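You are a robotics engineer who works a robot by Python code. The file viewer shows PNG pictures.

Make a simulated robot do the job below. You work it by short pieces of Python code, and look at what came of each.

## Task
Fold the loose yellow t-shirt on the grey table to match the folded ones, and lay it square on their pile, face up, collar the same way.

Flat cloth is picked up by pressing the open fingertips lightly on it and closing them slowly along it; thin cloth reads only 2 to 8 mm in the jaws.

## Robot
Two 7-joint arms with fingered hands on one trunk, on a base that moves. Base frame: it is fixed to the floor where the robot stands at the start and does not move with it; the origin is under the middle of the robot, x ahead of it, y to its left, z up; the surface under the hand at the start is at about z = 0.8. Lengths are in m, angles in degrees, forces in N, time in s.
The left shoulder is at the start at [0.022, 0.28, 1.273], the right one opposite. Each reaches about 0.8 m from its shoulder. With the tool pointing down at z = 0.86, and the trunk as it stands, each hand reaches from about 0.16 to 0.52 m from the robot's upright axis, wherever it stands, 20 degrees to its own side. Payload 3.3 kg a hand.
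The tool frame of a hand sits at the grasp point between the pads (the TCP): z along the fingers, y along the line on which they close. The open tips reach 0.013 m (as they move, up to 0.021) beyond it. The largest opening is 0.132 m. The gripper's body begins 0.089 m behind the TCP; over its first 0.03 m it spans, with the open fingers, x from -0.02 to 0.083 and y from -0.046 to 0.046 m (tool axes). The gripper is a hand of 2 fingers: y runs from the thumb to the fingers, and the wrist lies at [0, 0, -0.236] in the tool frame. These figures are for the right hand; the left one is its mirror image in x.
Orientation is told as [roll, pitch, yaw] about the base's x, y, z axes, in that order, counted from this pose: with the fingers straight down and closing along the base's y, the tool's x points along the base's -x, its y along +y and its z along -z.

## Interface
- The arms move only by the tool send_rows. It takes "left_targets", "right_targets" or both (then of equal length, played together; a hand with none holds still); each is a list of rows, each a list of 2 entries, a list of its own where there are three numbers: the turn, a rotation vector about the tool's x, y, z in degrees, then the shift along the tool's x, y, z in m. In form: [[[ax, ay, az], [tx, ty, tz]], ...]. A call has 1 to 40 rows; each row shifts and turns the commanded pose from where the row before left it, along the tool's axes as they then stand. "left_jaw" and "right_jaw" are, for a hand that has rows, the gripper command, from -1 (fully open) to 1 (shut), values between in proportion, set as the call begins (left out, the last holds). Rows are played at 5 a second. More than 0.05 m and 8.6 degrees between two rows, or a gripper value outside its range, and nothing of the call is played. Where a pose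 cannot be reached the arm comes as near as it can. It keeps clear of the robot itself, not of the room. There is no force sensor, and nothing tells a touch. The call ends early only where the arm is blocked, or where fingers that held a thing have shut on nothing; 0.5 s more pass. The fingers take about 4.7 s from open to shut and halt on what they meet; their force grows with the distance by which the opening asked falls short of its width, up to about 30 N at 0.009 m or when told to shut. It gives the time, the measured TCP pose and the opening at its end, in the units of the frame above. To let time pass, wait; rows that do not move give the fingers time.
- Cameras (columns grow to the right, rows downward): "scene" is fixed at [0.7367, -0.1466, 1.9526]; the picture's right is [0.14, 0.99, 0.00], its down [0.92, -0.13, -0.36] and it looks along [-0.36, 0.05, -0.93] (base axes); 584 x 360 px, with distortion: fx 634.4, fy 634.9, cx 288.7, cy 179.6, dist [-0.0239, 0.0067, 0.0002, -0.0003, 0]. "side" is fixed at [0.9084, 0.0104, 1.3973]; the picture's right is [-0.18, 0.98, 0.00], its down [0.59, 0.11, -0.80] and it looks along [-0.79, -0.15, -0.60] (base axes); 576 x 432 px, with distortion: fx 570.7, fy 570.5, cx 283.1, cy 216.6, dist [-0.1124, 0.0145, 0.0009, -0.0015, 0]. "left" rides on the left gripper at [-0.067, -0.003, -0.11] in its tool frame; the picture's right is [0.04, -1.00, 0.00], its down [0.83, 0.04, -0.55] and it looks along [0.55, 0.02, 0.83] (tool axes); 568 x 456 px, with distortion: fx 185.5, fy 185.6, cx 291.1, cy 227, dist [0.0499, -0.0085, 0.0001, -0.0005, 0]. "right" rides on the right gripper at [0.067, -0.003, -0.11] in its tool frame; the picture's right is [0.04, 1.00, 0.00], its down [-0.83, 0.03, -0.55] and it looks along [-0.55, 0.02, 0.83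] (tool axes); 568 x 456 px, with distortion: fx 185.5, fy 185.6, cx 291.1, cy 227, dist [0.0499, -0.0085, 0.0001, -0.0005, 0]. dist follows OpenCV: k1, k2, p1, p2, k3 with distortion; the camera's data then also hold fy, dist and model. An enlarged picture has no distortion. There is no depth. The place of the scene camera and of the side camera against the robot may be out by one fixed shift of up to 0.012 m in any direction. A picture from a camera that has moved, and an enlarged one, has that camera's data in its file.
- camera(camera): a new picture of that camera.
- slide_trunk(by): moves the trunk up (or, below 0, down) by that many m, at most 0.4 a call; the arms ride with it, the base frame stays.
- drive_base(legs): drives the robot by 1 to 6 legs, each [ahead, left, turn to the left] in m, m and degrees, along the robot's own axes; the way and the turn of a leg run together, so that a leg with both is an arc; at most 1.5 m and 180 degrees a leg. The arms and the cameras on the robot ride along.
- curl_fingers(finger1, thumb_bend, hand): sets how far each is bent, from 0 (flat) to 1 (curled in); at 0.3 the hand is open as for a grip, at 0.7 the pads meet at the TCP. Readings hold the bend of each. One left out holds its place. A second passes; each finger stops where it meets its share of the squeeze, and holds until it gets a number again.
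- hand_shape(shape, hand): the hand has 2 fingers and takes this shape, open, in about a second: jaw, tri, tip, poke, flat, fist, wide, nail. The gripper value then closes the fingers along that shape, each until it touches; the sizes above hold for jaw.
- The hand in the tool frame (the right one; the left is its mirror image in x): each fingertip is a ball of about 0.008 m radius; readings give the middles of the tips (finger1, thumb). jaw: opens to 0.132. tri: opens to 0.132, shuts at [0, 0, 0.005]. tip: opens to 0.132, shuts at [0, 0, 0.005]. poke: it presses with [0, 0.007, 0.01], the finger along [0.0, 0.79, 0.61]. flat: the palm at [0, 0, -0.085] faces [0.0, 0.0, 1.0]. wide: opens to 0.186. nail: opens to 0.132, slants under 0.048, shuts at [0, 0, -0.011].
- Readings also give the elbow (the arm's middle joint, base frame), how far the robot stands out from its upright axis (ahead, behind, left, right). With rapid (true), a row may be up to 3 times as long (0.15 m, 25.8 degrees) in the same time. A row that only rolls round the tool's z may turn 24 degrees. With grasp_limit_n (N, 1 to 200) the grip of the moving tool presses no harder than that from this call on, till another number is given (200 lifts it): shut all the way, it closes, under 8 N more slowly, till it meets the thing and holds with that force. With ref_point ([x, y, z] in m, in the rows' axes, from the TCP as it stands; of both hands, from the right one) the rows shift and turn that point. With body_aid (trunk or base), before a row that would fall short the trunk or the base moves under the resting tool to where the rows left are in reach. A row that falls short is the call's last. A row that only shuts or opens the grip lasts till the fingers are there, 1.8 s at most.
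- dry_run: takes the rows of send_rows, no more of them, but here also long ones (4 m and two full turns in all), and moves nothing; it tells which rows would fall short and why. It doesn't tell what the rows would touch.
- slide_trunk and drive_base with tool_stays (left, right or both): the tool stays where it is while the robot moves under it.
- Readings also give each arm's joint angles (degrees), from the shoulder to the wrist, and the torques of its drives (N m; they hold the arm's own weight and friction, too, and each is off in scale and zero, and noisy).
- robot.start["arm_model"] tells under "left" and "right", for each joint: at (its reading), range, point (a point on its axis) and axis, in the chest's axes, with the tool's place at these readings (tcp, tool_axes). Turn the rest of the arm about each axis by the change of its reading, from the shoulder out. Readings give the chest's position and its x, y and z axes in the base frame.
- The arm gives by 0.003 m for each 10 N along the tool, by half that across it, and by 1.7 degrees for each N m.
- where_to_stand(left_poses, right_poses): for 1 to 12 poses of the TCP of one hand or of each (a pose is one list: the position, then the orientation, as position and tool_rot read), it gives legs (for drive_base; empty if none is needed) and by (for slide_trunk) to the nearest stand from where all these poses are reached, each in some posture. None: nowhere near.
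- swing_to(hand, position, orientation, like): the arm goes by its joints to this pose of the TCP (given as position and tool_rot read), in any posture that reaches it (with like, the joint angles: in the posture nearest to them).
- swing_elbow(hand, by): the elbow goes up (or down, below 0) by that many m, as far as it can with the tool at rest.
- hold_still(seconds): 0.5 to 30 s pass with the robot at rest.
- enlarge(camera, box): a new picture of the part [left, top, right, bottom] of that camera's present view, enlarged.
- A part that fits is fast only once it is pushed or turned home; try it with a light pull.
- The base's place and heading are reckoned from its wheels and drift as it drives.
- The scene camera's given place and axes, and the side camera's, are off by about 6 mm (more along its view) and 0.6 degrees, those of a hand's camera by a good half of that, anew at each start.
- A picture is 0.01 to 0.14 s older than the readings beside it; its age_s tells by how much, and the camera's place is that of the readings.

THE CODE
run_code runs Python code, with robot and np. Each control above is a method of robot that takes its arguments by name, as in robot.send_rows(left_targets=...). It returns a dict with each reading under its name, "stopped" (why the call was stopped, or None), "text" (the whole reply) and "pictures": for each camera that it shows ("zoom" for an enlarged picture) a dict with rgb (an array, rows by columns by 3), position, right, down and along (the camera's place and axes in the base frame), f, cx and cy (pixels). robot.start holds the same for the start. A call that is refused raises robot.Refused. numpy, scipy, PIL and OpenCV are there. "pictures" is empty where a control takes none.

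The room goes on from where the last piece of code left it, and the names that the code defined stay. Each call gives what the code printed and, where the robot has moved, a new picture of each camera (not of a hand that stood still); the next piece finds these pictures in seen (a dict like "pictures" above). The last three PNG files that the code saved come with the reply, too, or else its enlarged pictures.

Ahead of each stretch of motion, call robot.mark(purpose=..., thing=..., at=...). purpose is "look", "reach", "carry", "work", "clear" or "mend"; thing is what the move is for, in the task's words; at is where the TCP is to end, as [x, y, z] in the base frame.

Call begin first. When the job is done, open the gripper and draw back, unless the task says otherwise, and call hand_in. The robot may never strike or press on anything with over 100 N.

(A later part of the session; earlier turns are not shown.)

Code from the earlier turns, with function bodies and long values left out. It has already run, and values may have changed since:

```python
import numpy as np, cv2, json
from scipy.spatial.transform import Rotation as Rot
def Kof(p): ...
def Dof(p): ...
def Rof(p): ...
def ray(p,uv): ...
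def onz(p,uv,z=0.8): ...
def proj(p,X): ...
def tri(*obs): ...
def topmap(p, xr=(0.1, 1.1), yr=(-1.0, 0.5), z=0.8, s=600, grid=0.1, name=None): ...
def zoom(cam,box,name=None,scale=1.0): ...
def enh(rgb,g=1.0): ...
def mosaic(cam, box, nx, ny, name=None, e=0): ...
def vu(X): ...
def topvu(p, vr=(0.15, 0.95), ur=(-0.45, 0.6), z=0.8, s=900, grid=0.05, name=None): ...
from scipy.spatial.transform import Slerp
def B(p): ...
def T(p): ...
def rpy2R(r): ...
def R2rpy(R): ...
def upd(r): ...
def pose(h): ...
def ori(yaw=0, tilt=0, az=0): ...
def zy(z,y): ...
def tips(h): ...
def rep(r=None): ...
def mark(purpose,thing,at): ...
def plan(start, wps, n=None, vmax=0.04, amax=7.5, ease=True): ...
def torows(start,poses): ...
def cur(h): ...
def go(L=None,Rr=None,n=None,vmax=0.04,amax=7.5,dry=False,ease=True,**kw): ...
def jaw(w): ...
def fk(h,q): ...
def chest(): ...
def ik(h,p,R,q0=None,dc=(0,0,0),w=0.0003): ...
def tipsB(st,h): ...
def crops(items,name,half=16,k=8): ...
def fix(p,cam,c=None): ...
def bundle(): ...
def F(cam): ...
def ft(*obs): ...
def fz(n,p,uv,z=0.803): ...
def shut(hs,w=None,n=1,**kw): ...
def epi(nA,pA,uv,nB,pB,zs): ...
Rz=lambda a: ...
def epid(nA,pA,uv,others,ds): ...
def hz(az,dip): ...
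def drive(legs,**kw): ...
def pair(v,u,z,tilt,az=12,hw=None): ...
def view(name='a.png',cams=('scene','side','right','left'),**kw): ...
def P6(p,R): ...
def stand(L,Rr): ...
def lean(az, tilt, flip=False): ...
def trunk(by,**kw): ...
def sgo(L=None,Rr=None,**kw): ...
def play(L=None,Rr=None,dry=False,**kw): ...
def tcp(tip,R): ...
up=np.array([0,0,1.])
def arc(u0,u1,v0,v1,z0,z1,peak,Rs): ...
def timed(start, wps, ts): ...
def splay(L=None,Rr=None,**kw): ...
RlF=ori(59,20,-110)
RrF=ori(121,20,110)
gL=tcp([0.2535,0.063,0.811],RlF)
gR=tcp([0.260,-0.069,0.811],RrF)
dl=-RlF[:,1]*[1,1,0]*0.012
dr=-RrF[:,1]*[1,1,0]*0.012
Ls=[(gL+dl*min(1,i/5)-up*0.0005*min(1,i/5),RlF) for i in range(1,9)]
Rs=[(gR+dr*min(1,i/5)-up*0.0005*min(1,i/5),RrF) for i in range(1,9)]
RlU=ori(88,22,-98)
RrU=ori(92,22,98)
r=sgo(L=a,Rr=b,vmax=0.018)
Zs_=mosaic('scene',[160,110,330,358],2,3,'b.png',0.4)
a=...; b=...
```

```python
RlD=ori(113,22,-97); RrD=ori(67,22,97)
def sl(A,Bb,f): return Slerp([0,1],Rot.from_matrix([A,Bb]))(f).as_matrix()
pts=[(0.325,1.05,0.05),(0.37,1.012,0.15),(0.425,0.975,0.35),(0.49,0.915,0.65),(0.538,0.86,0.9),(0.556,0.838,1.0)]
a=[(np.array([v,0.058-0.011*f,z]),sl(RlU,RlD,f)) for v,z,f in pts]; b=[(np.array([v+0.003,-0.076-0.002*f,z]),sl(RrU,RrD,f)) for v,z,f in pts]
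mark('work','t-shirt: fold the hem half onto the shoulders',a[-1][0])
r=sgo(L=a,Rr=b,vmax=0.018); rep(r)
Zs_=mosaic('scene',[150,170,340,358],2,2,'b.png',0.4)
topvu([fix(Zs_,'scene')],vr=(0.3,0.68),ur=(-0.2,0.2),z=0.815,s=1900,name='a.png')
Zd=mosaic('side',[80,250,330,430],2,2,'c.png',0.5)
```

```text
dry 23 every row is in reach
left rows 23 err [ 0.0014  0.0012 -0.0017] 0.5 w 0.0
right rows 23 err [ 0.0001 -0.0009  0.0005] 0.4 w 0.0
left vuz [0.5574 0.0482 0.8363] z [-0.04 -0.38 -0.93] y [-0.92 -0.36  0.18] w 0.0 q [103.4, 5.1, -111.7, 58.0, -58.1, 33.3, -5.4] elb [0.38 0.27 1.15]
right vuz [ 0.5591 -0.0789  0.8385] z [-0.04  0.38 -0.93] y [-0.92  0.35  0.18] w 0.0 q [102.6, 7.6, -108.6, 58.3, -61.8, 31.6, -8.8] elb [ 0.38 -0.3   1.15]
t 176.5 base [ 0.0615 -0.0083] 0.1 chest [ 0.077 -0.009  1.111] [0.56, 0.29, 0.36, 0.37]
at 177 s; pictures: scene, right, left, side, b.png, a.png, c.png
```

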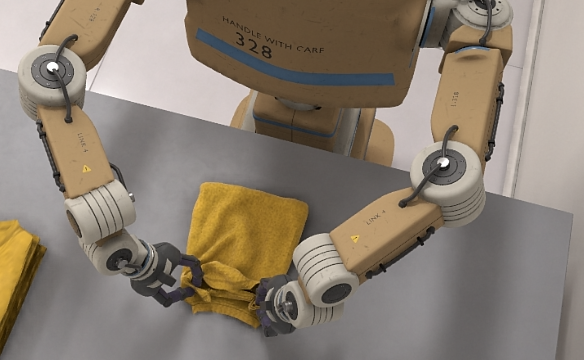

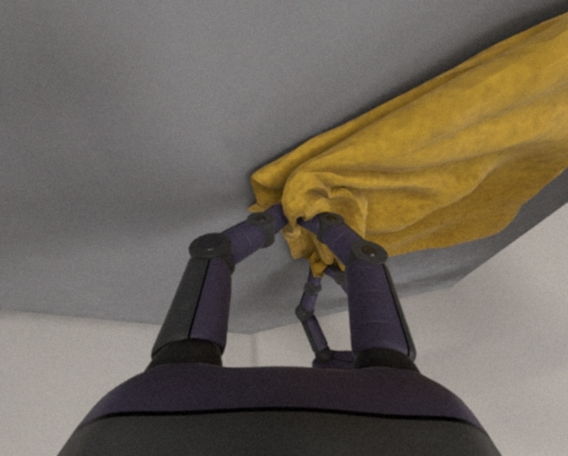

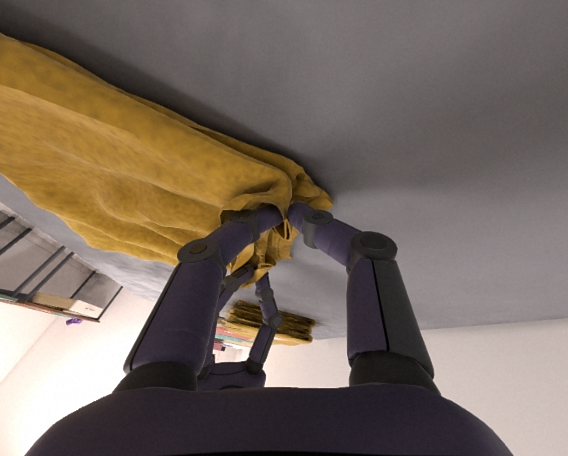

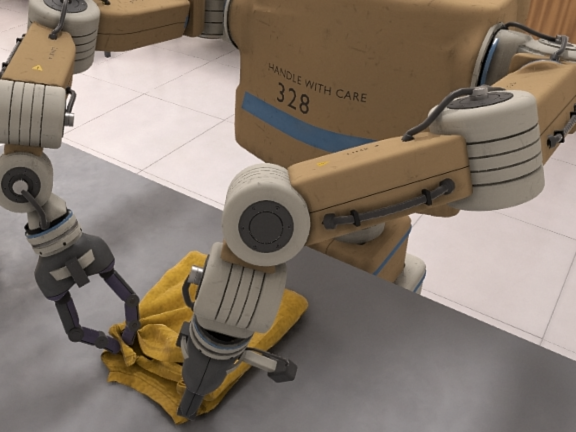

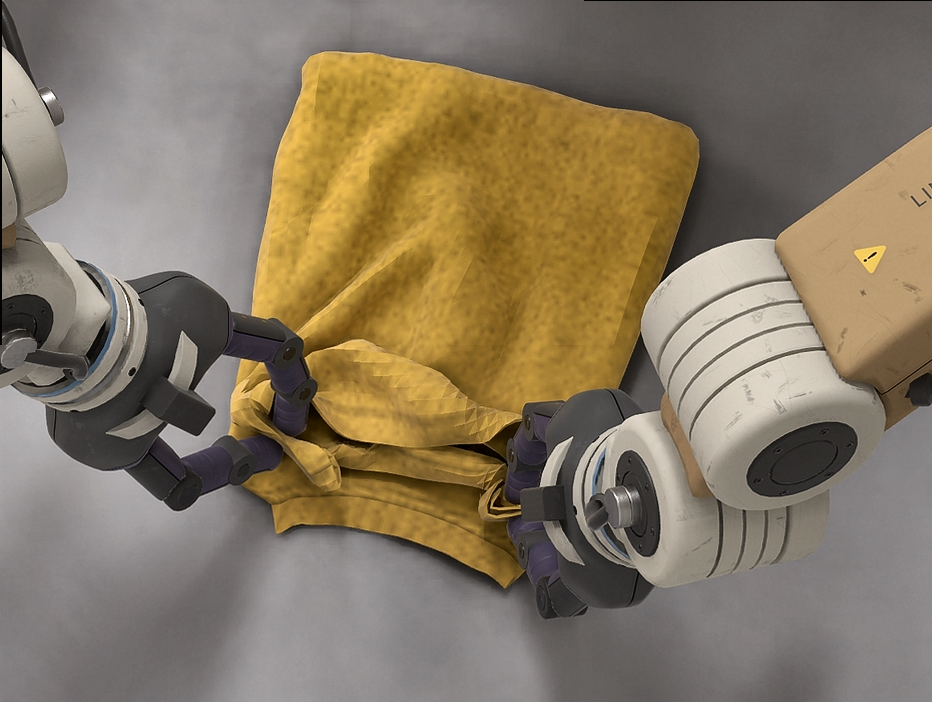

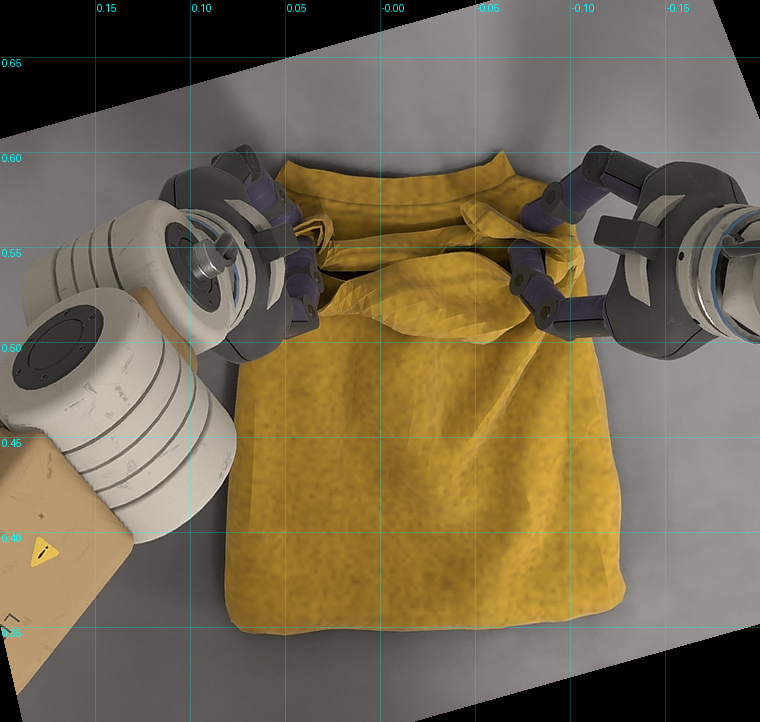

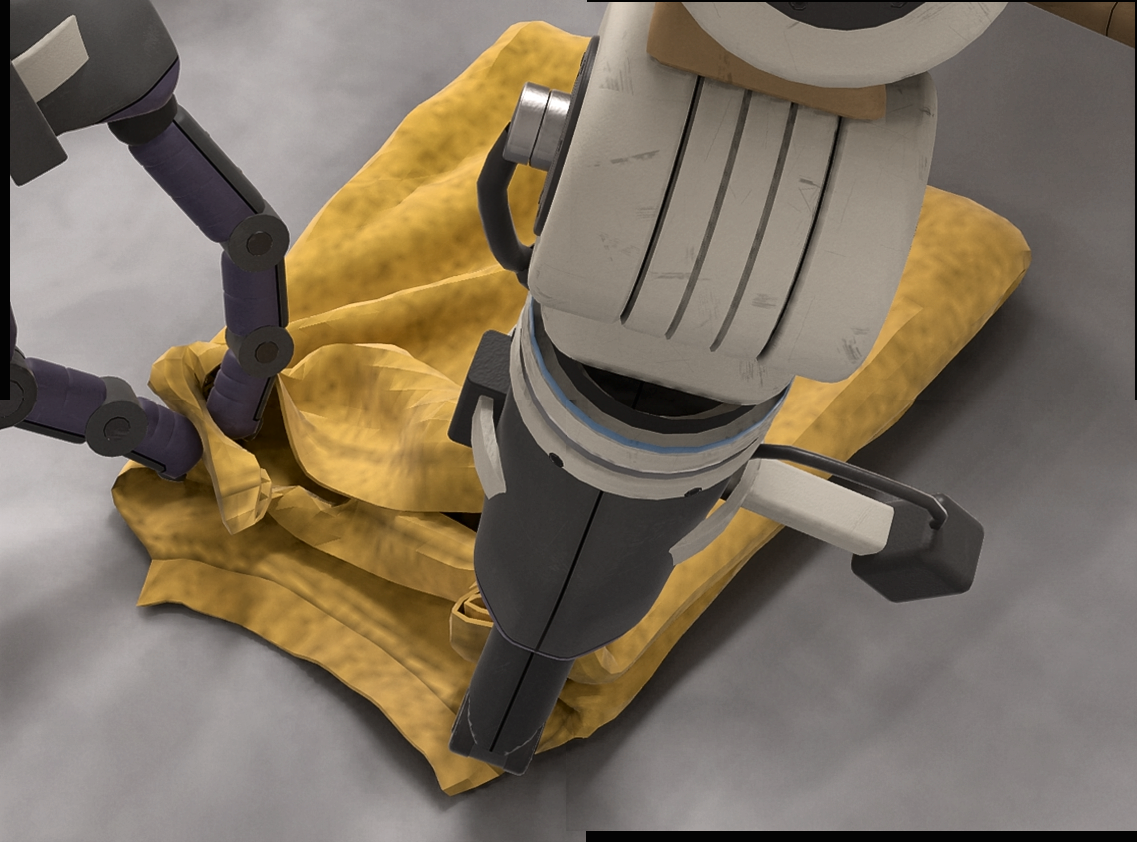

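```python
RlG=ori(113,24,-103); RrG=ori(67,24,103); print(RlG[:,1].round(2))
nL=np.array([0.556,0.048,0.8325]); nR=np.array([0.558,-0.075,0.8335])   # near fingertip
def bynear(n,R,w): return tcp(np.array(n)-R[:,1]*(w/2+0.008),R)
mark('reach','folded t-shirt: grip its shoulders with all layers',bynear(nL,RlG,0.031))
r=sgo(L=[(bynear(nL,RlG,0),RlG)],Rr=[(bynear(nR,RrG,0),RrG)],n=3)
ws=[0.004,0.01,0.016,0.022,0.028,0.031,0.031,0.031,0.031]; dz=[0,0,0,0,0,0.002,0.006,0.010,0.012]
Ls=[(bynear(nL-up*d,RlG,w),RlG) for w,d in zip(ws,dz)]; Rs=[(bynear(nR-up*d*1.1,RrG,w),RrG) for w,d in zip(ws,dz)]
r=splay(Ls,Rs,left_jaw=jaw(0.031),right_jaw=jaw(0.031)); rep(r)
print([t.round(4) for h in ('left','right') for t in tips(h)])
zoom('left',[190,120,400,290],'a.png',1.4);zoom('right',[190,120,400,290],'b.png',1.4); Zd=mosaic('side',[80,300,240,430],2,2,'c.png',0.5)
```

```text
[-0.91 -0.34  0.24]
dry 3 every row is in reach
left rows 3 err [ 0.0011  0.0014 -0.0022] 0.3 w 0.0
right rows 3 err [ 0.0008 -0.001  -0.0003] 0.5 w 0.0
dry 9 every row is in reach
left rows 9 err [0.0029 0.0013 0.0007] 0.5 w 0.0316
right rows 9 err [ 0.0014 -0.0007  0.0005] 0.5 w 0.0309
left vuz [0.5807 0.0595 0.8206] z [-0.08 -0.4  -0.91] y [-0.91 -0.34  0.23] w 0.0316 q [100.3, -2.8, -124.0, 38.0, -53.8, 50.3, -11.2] elb [0.38 0.23 1.13]
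right vuz [ 0.5812 -0.0859  0.8202] z [-0.09  0.4  -0.91] y [-0.91  0.34  0.23] w 0.0309 q [99.9, -1.1, -121.2, 38.0, -57.6, 48.2, -15.0] elb [ 0.38 -0.26  1.13]
t 179.9 base [ 0.0615 -0.0083] 0.2 chest [ 0.077 -0.009  1.111] [0.59, 0.29, 0.34, 0.34]
[array([0.5596, 0.0503, 0.8215]), array([0.6019, 0.0667, 0.8112]), array([ 0.5595, -0.0754,  0.8213]), array([ 0.6034, -0.0926,  0.8112])]
at 180 s; pictures: scene, right, left, side, a.png, b.png, c.png
```

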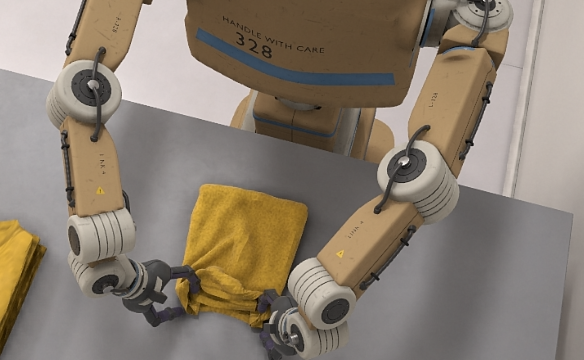

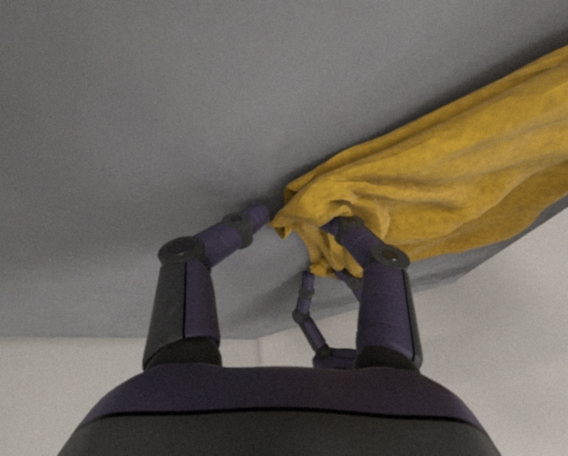

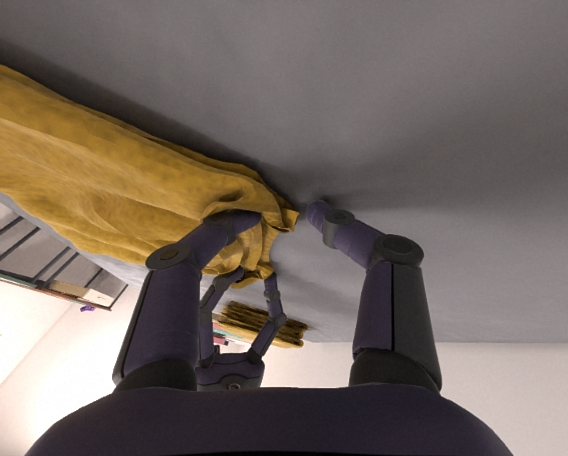

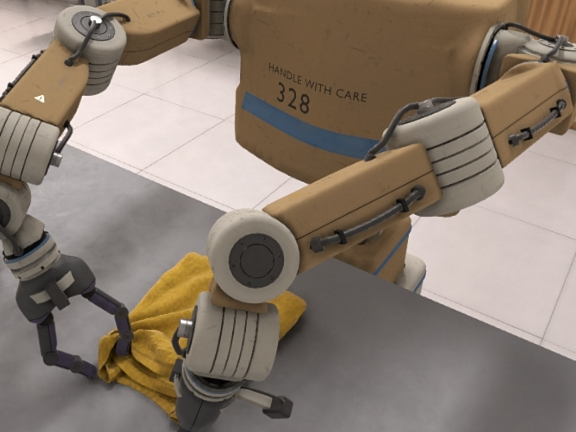

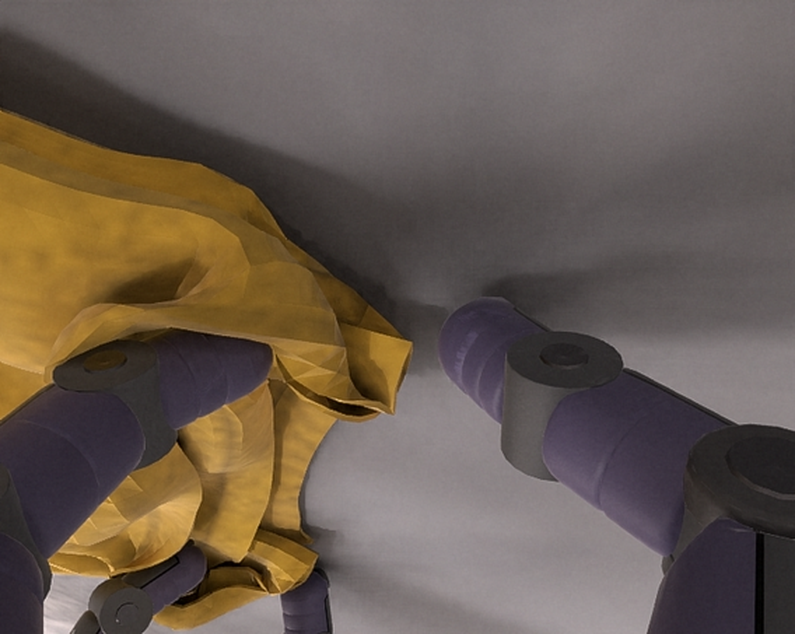

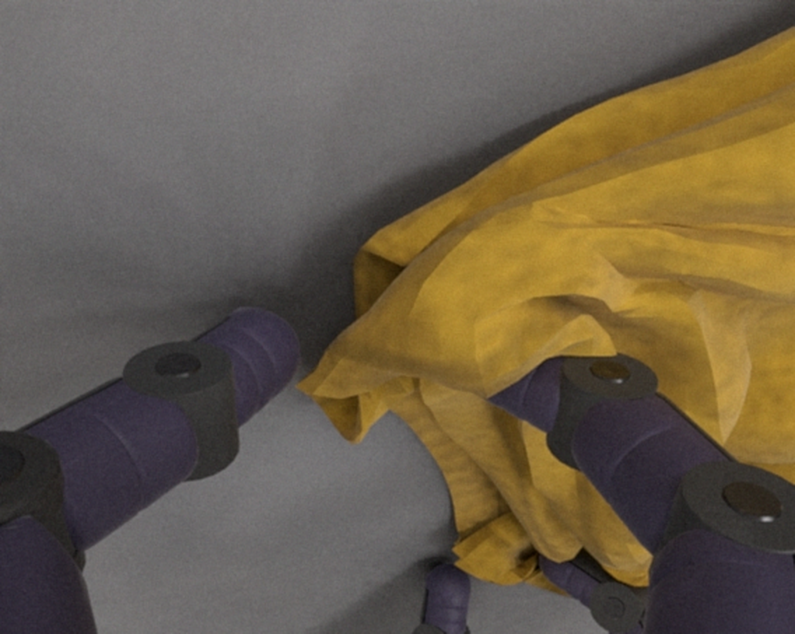

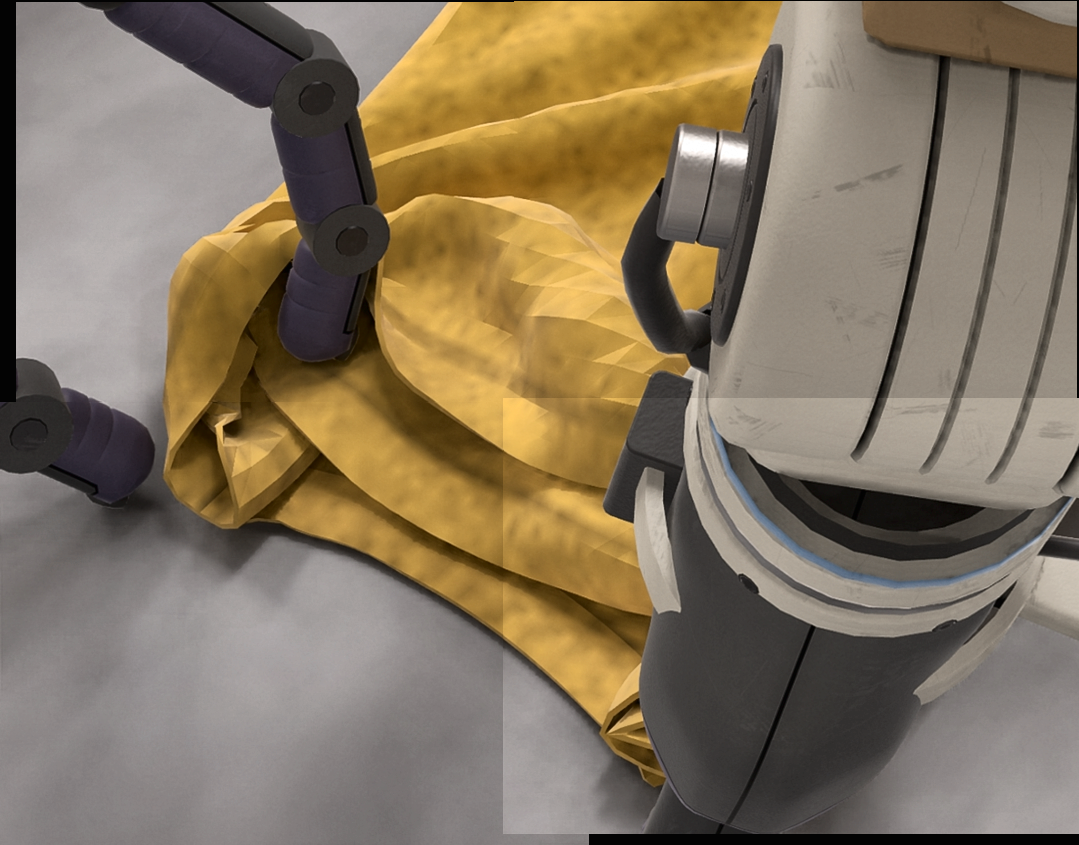

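```python
ws=[0.029,0.024,0.018,0.012,0.007,0.003,0.002,0.002,0.002]; zs=[0.8195,0.8185,0.8175,0.8165,0.816,0.816,0.8165,0.817,0.8175]
Ls=[(bynear([nL[0],nL[1],z],RlG,w),RlG) for w,z in zip(ws,zs)]; Rs=[(bynear([nR[0],nR[1],z],RrG,w),RrG) for w,z in zip(ws,zs)]
r=splay(Ls,Rs,left_jaw=1.0,right_jaw=1.0,grasp_limit_n=20)
print([t.round(4) for h in ('left','right') for t in tips(h)])
a=(Ls[-1][0]+[-0.035,0.002,0.055],ori(100,24,-92)); b=(Rs[-1][0]+[-0.035,-0.002,0.055],ori(80,24,92))
mark('carry','folded t-shirt',a[0])
r=sgo(L=[(Ls[-1][0]+[-0.008,0,0.02],RlG),a],Rr=[(Rs[-1][0]+[-0.008,0,0.02],RrG),b],vmax=0.014); rep(r)
zoom('left',[150,110,400,310],'a.png',1.4);zoom('right',[180,110,430,310],'b.png',1.4); Zd=mosaic('side',[80,250,280,420],2,2,'c.png',0.5)
```

```text
dry 9 every row is in reach
left rows 9 err [ 0.0015  0.0009 -0.0015] 0.3 w 0.0
right rows 9 err [ 0.0006 -0.0006  0.0004] 0.4 w 0.0
[array([0.5588, 0.0493, 0.8153]), array([0.5733, 0.0554, 0.8125]), array([ 0.5592, -0.0751,  0.816 ]), array([ 0.5746, -0.0817,  0.8128])]
dry 7 every row is in reach
left rows 7 err [ 0.0002  0.0012 -0.0014] 0.3 w 0.0
right rows 7 err [-0.0007 -0.0014  0.0002] 0.2 w 0.0
left vuz [0.5299 0.0565 0.874 ] z [-0.02 -0.41 -0.91] y [-0.98 -0.16  0.09] w 0.0 q [107.9, 14.8, -106.6, 76.3, -57.8, 28.0, -10.4] elb [0.37 0.32 1.18]
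right vuz [ 0.531  -0.0836  0.8756] z [-0.01  0.41 -0.91] y [-0.98  0.16  0.08] w 0.0 q [106.5, 17.4, -102.9, 77.4, -61.4, 25.6, -12.7] elb [ 0.37 -0.35  1.17]
t 184.2 base [ 0.0615 -0.0083] 0.1 chest [ 0.077 -0.009  1.111] [0.52, 0.29, 0.4, 0.41]
at 184 s; pictures: scene, right, left, side, a.png, b.png, c.png
```

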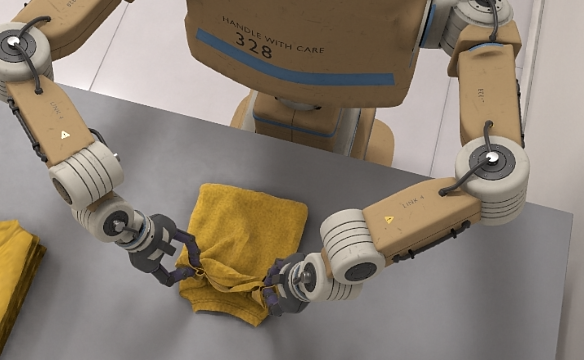

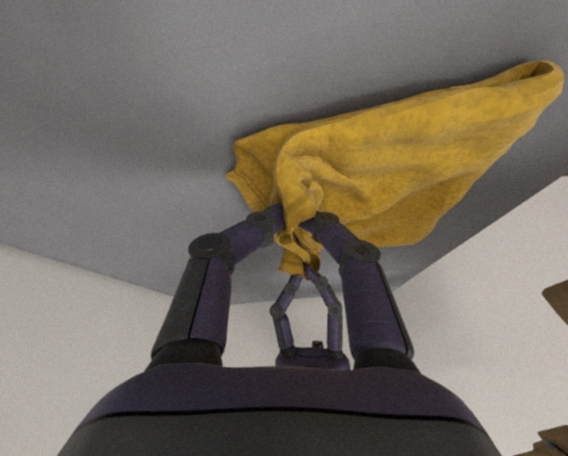

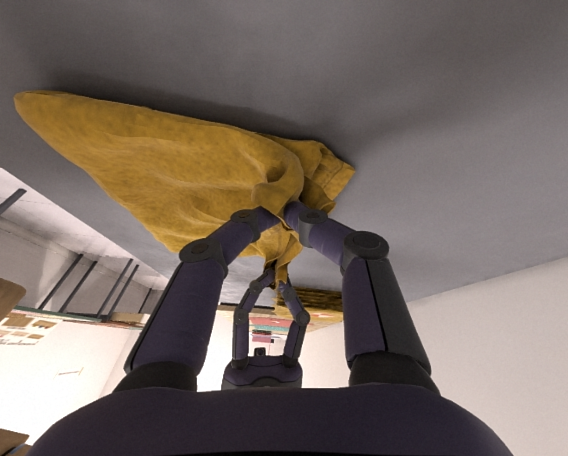

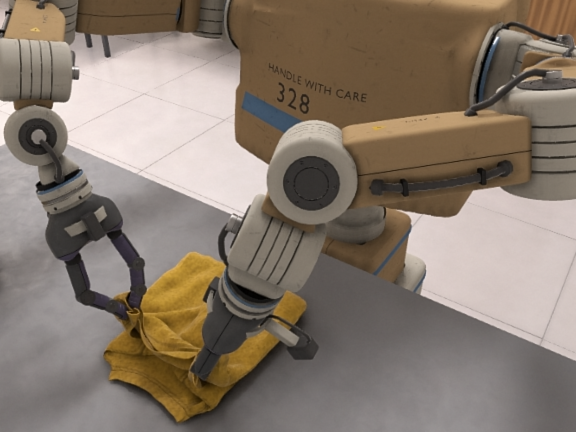

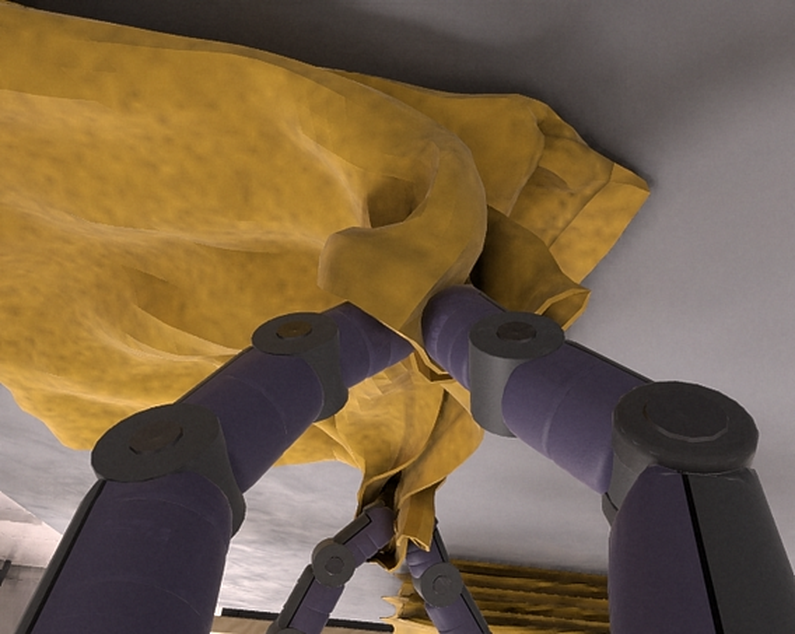

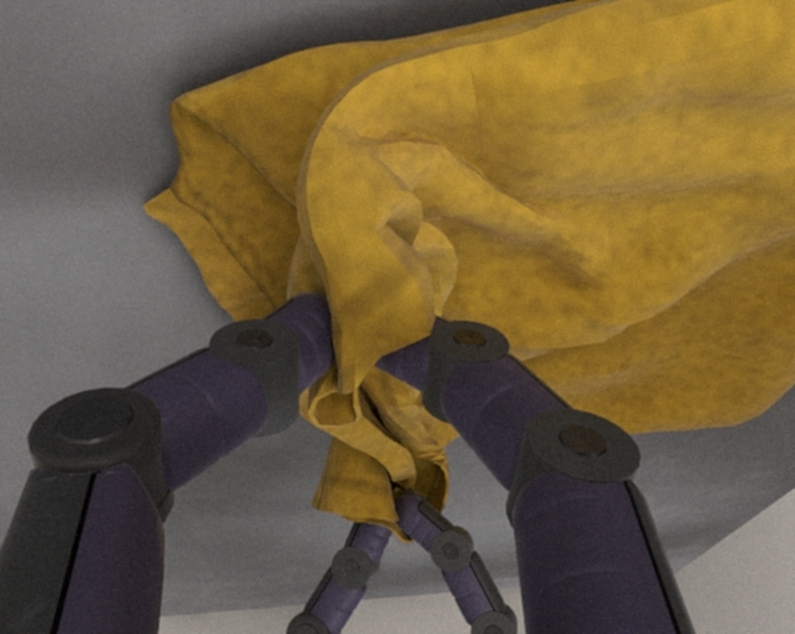

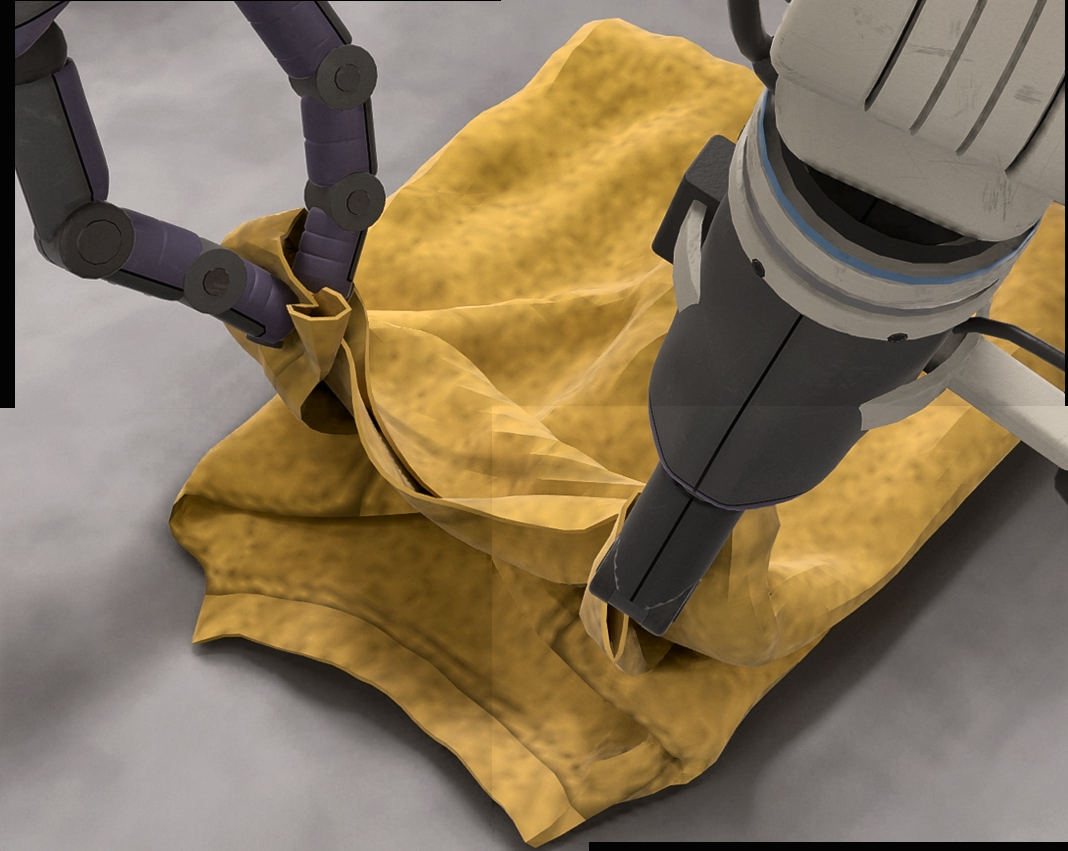

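```python
RlG=ori(108,24,-106); RrG=ori(72,24,106); print(RlG[:,1].round(2))
nL=np.array([0.536,0.048,0.829]); nR=np.array([0.537,-0.077,0.829])
mark('mend','folded t-shirt: lay the hem back for a new grip',bynear(nL,RlG,0))
r=sgo(L=[(bynear(nL,RlG,0),RlG)],Rr=[(bynear(nR,RrG,0),RrG)],vmax=0.014)
ws=[0.004,0.01,0.016,0.022,0.028,0.03,0.03,0.03]; dz=[0,0.001,0.003,0.005,0.008,0.013,0.018,0.02]
Ls=[(bynear(nL+up*d,RlG,w),RlG) for w,d in zip(ws,dz)]; Rs=[(bynear(nR+up*d,RrG,w),RrG) for w,d in zip(ws,dz)]
r=splay(Ls,Rs,left_jaw=jaw(0.03),right_jaw=jaw(0.03)); rep(r)
print([t.round(4) for h in ('left','right') for t in tips(h)])
Zl_=mosaic('left',[170,100,380,280],2,2,'a.png',0.4);Zr_=mosaic('right',[200,100,410,280],2,2,'b.png',0.4); Zs_=mosaic('scene',[165,250,300,345],2,2,'c.png',0.5)
```

```text
[-0.94 -0.26  0.23]
dry 6 every row is in reach
left rows 6 err [ 0.0011  0.0009 -0.0021] 0.3 w 0.0
right rows 6 err [ 0.0007 -0.0003 -0.    ] 0.3 w 0.0
dry 8 every row is in reach
left rows 8 err [ 0.0012  0.0009 -0.0018] 0.3 w 0.0315
right rows 8 err [ 0.0009 -0.0009  0.0003] 0.3 w 0.0295
left vuz [0.5594 0.0571 0.847 ] z [-0.11 -0.4  -0.91] y [-0.94 -0.26  0.23] w 0.0315 q [104.3, 2.0, -116.8, 48.9, -59.2, 45.0, -14.4] elb [0.38 0.26 1.16]
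right vuz [ 0.5601 -0.0861  0.8491] z [-0.11  0.39 -0.91] y [-0.94  0.26  0.22] w 0.0295 q [103.8, 4.5, -113.3, 49.7, -63.2, 42.2, -17.9] elb [ 0.38 -0.29  1.15]
t 188.1 base [ 0.0615 -0.0083] 0.1 chest [ 0.077 -0.009  1.111] [0.58, 0.29, 0.34, 0.35]
[array([0.5373, 0.0491, 0.8473]), array([0.5814, 0.0611, 0.8377]), array([ 0.5386, -0.0787,  0.8492]), array([ 0.5812, -0.0901,  0.8394])]
at 188 s; pictures: scene, right, left, side, a.png, b.png, c.png
```

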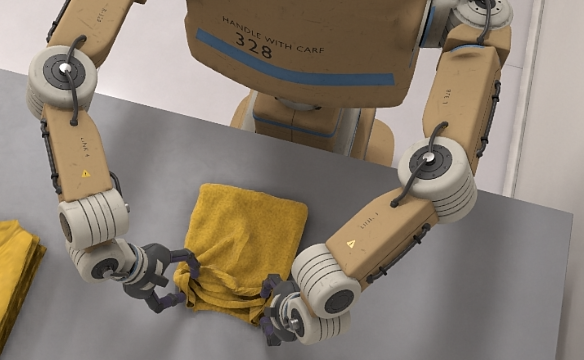

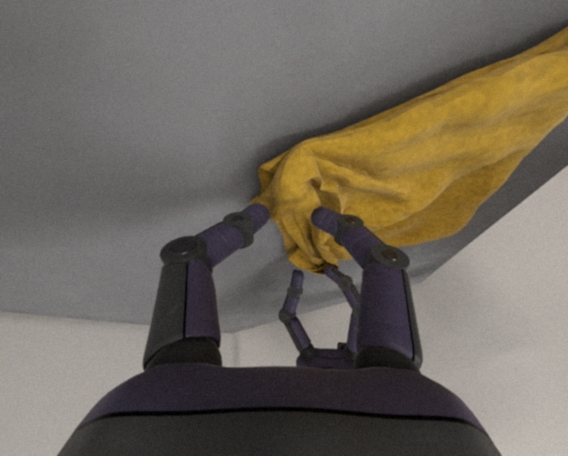

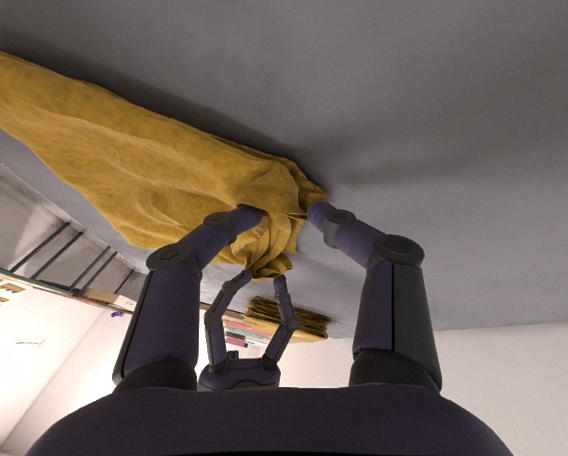

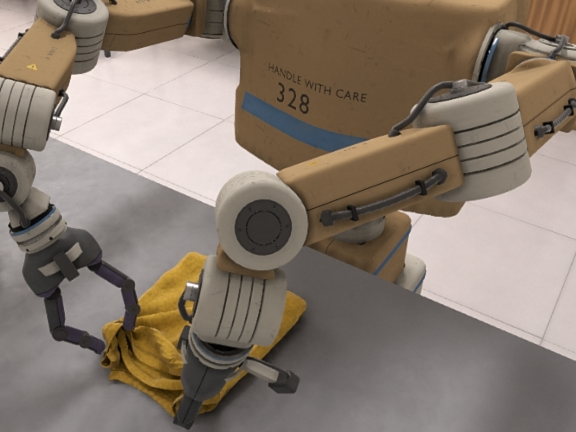

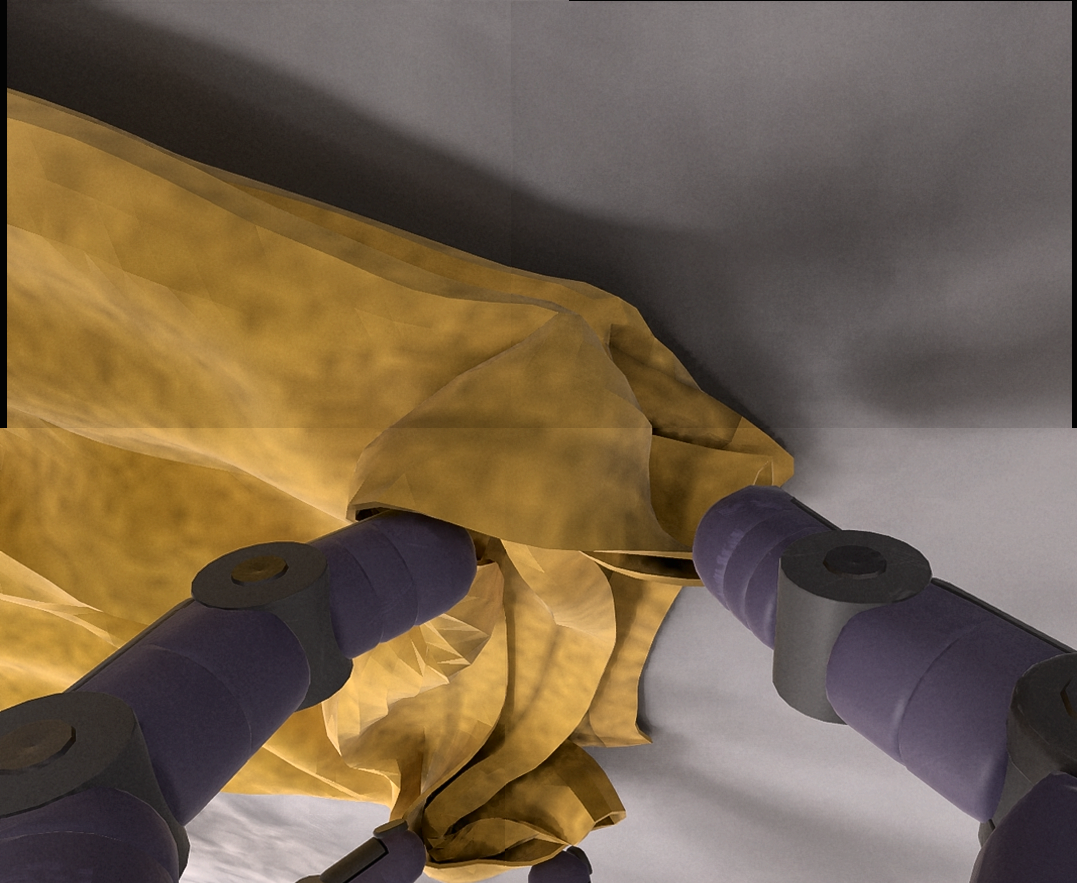

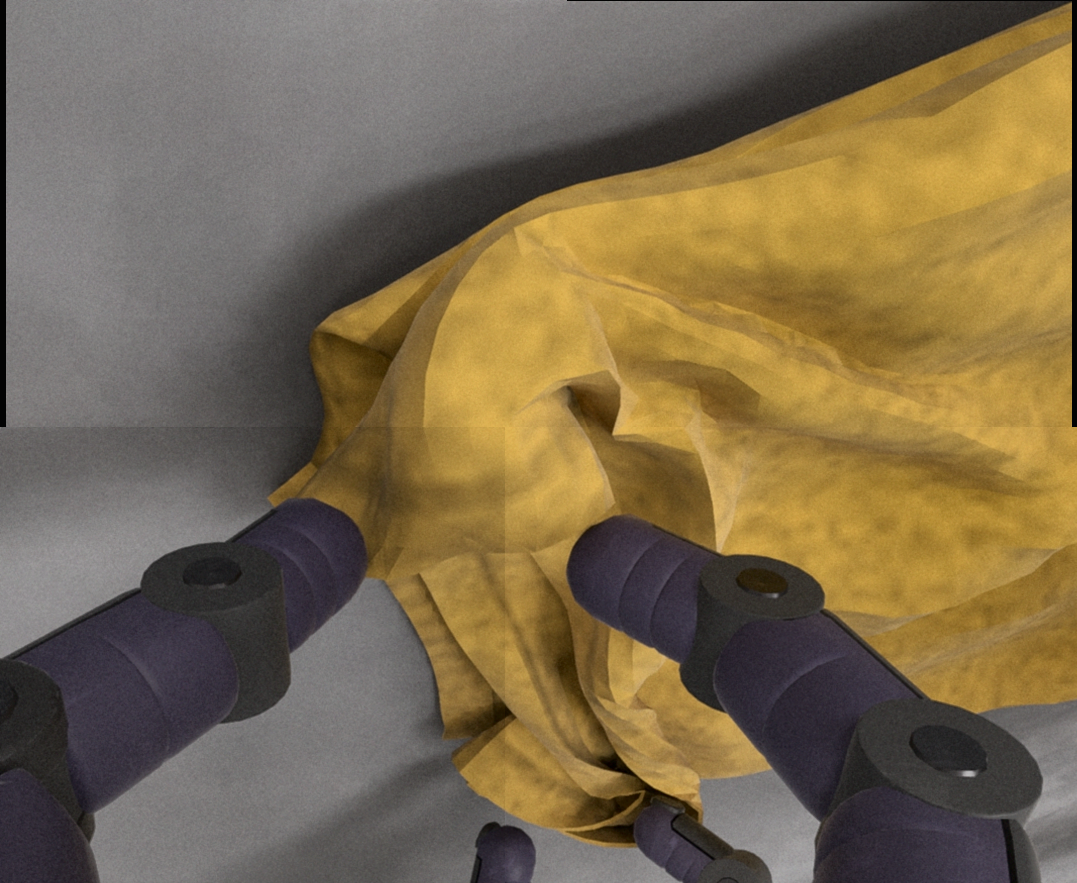

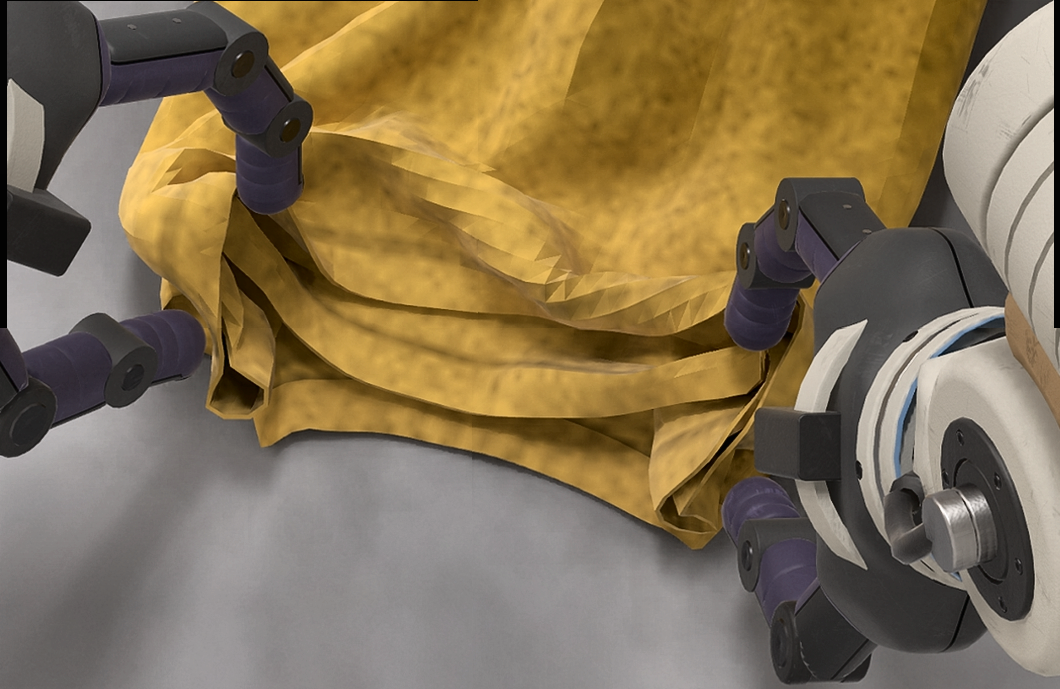

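```python
Zd=mosaic('side',[90,305,190,400],2,2,'a.png',0.5)
topvu([fix(Zs_,'scene')],vr=(0.48,0.63),ur=(-0.14,0.11),z=0.822,s=4000,grid=0.025,name='b.png')
Z2=mosaic('scene',[160,170,320,340],2,2,None)
topvu([fix(Z2,'scene')],vr=(0.32,0.63),ur=(-0.17,0.14),z=0.812,s=2600,grid=0.025,name='c.png')
```

```text
at 188 s; pictures: a.png, b.png, c.png
```

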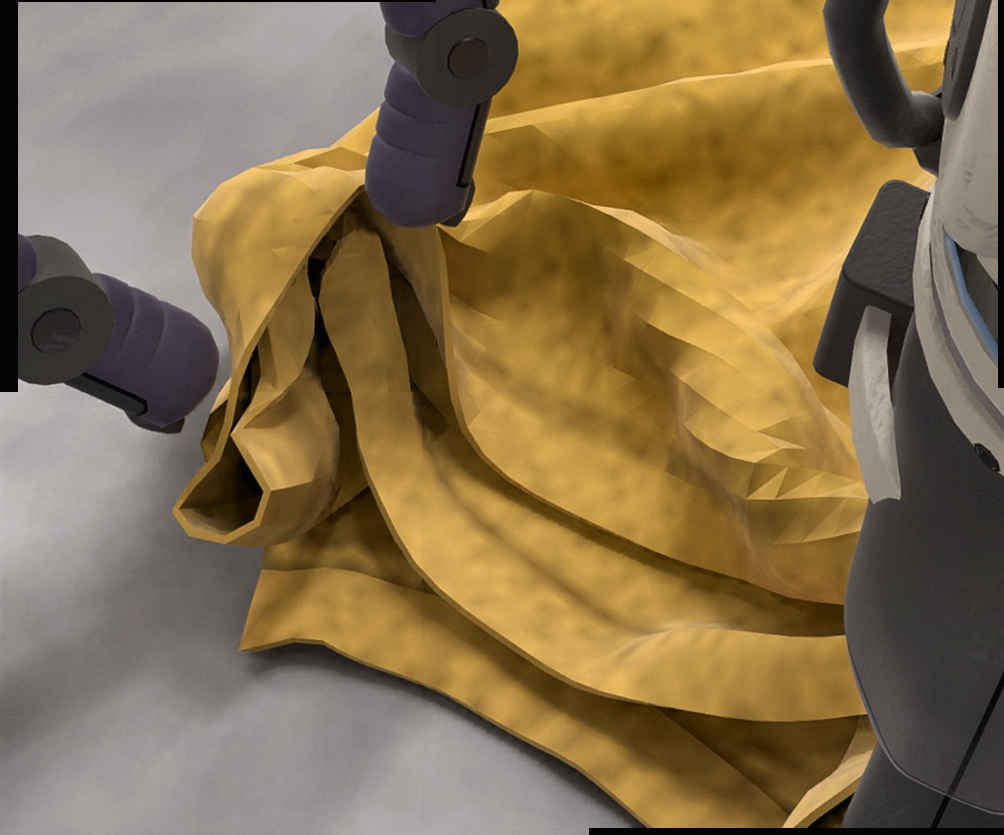

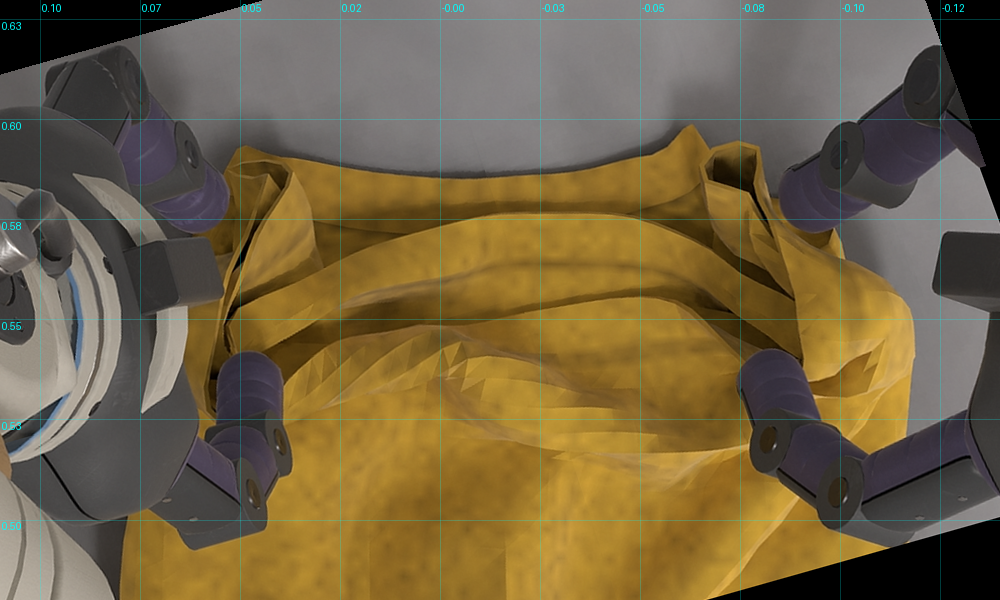

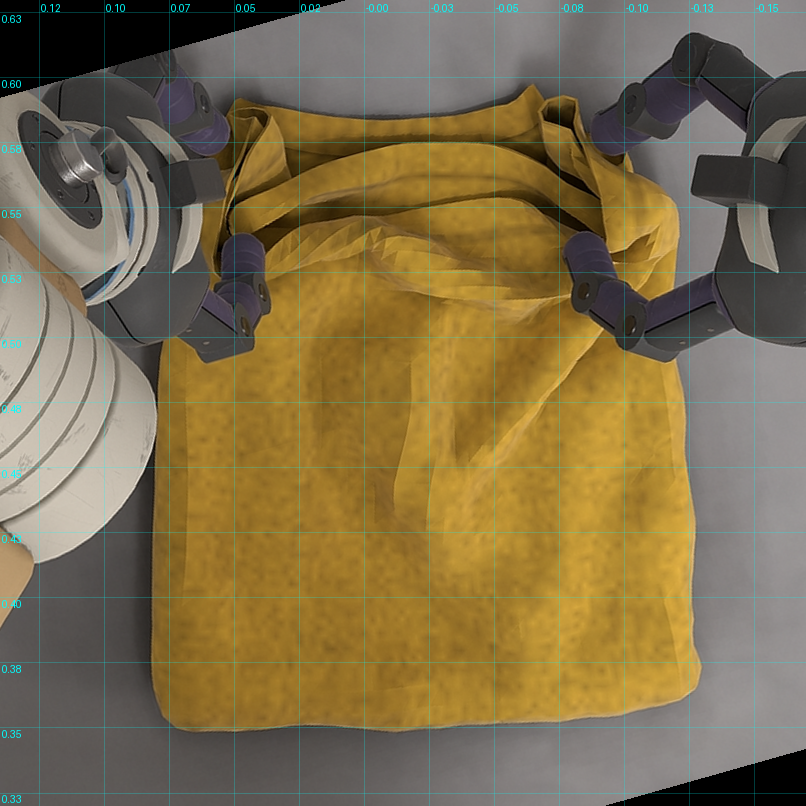

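```python
print('R apex',ft(('side',Zd,(362,187)),('scene',Zs_,(238,195))))
print('R ridge',ft(('side',Zd,(240,345)),('scene',Zs_,(222,300))))
print('R horn',ft(('side',Zd,(176,512)),('scene',Zs_,(208,408))))
print('R outer',ft(('side',Zd,(194,217)),('scene',Zs_,(121,200))))
print('collar tip R',ft(('side',Zd,(241,650)),('scene',Zs_,(266,446))))
epid('left',Zl_,(350,505),[('scene',Zs_),('right',Zr_)],[0.115,0.125,0.135,0.145])
epid('left',Zl_,(520,545),[('scene',Zs_),('right',Zr_)],[0.115,0.125,0.135,0.145])
print('L apex?',ft(('scene',Zs_,(800,292)),('left',Zl_,(352,507))))
```

```text
R apex (array([ 0.5447, -0.0834,  0.8502]), [0.0, 0.0])
R ridge (array([ 0.571 , -0.0814,  0.841 ]), [0.0018, 0.0018])
R horn (array([ 0.5934, -0.0779,  0.8257]), [0.0006, 0.0006])
R outer (array([ 0.552 , -0.1167,  0.8299]), [0.0016, 0.0016])
collar tip R (array([ 0.5965, -0.0648,  0.8058]), [0.0001, 0.0001])
  d 0.115 [0.5271 0.0677 0.8571] to grip 0.158 [array([837., 285.]), array([714., 876.])]
  d 0.125 [0.5248 0.0599 0.8514] to grip 0.150 [array([810., 272.]), array([714., 845.])]
  d 0.135 [0.5225 0.052  0.8456] to grip 0.143 [array([783., 260.]), array([715., 813.])]
  d 0.145 [0.5202 0.0442 0.8398] to grip 0.137 [array([756., 247.]), array([715., 780.])]
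  d 0.115 [0.5479 0.0664 0.854 ] to grip 0.153 [array([809., 367.]), array([637., 885.])]
  d 0.125 [0.5474 0.0584 0.848 ] to grip 0.145 [array([779., 361.]), array([630., 855.])]
  d 0.135 [0.5469 0.0505 0.8419] to grip 0.137 [array([750., 355.]), array([622., 824.])]
  d 0.145 [0.5464 0.0425 0.8359] to grip 0.130 [array([721., 349.]), array([615., 792.])]
L apex? (array([0.5275, 0.0592, 0.8509]), [0.0025, 0.0025])
at 188 s; pictures: none, as the robot has not moved
```

```python
RlA=ori(170,12,-90); RrA=ori(10,12,90)
gL=tcp([0.531,0.060,0.8425],RlA); gR=tcp([0.547,-0.0845,0.841],RrA)
pl,Rl=cur('left'); pr,Rr=cur('right')
Lw=[(pl+[-0.004,0.002,0.018],sl(Rl,RlA,0.2)),(gL+[0,0,0.02],RlA),(gL,RlA)]
Rw=[(pr+[-0.002,0.0,0.018],sl(Rr,RrA,0.2)),(gR+[0,0,0.02],RrA),(gR,RrA)]
mark('mend','hem corners of the t-shirt: straighten them',gL)
r=splay(timed(cur('left'),Lw,[3,11,15]),timed(cur('right'),Rw,[3,11,15]),left_jaw=jaw(0.02),right_jaw=jaw(0.02)); rep(r)
print([t.round(4) for h in ('left','right') for t in tips(h)])
zoom('left',[200,120,380,280],'a.png',1.3);zoom('right',[200,120,380,280],'b.png',1.3); Zd=mosaic('side',[85,290,225,425],1,1,'c.png',0.5)
```

```text
dry 15 every row is in reach
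left rows 15 err [ 0.0004  0.0009 -0.0024] 0.2 w 0.0203
right rows 15 err [ 0.0003 -0.0001 -0.0001] 0.5 w 0.0213
left vuz [0.5314 0.0621 0.8455] z [ 0.   -0.21 -0.98] y [-0.17 -0.96  0.21] w 0.0203 q [106.1, 5.0, -106.8, 68.2, -68.4, 22.5, 56.6] elb [0.38 0.27 1.17]
right vuz [ 0.5473 -0.0858  0.8463] z [ 0.    0.21 -0.98] y [-0.18  0.96  0.21] w 0.0213 q [105.4, 4.3, -107.2, 62.3, -69.6, 24.2, 51.6] elb [ 0.38 -0.28  1.17]
t 191.6 base [ 0.0615 -0.0083] 0.1 chest [ 0.077 -0.009  1.112] [0.53, 0.29, 0.35, 0.35]
[array([0.5287, 0.0439, 0.8447]), array([0.5348, 0.0795, 0.8367]), array([ 0.5441, -0.0685,  0.8455]), array([ 0.5504, -0.1019,  0.8382])]
at 192 s; pictures: scene, right, left, side, a.png, b.png, c.png
```

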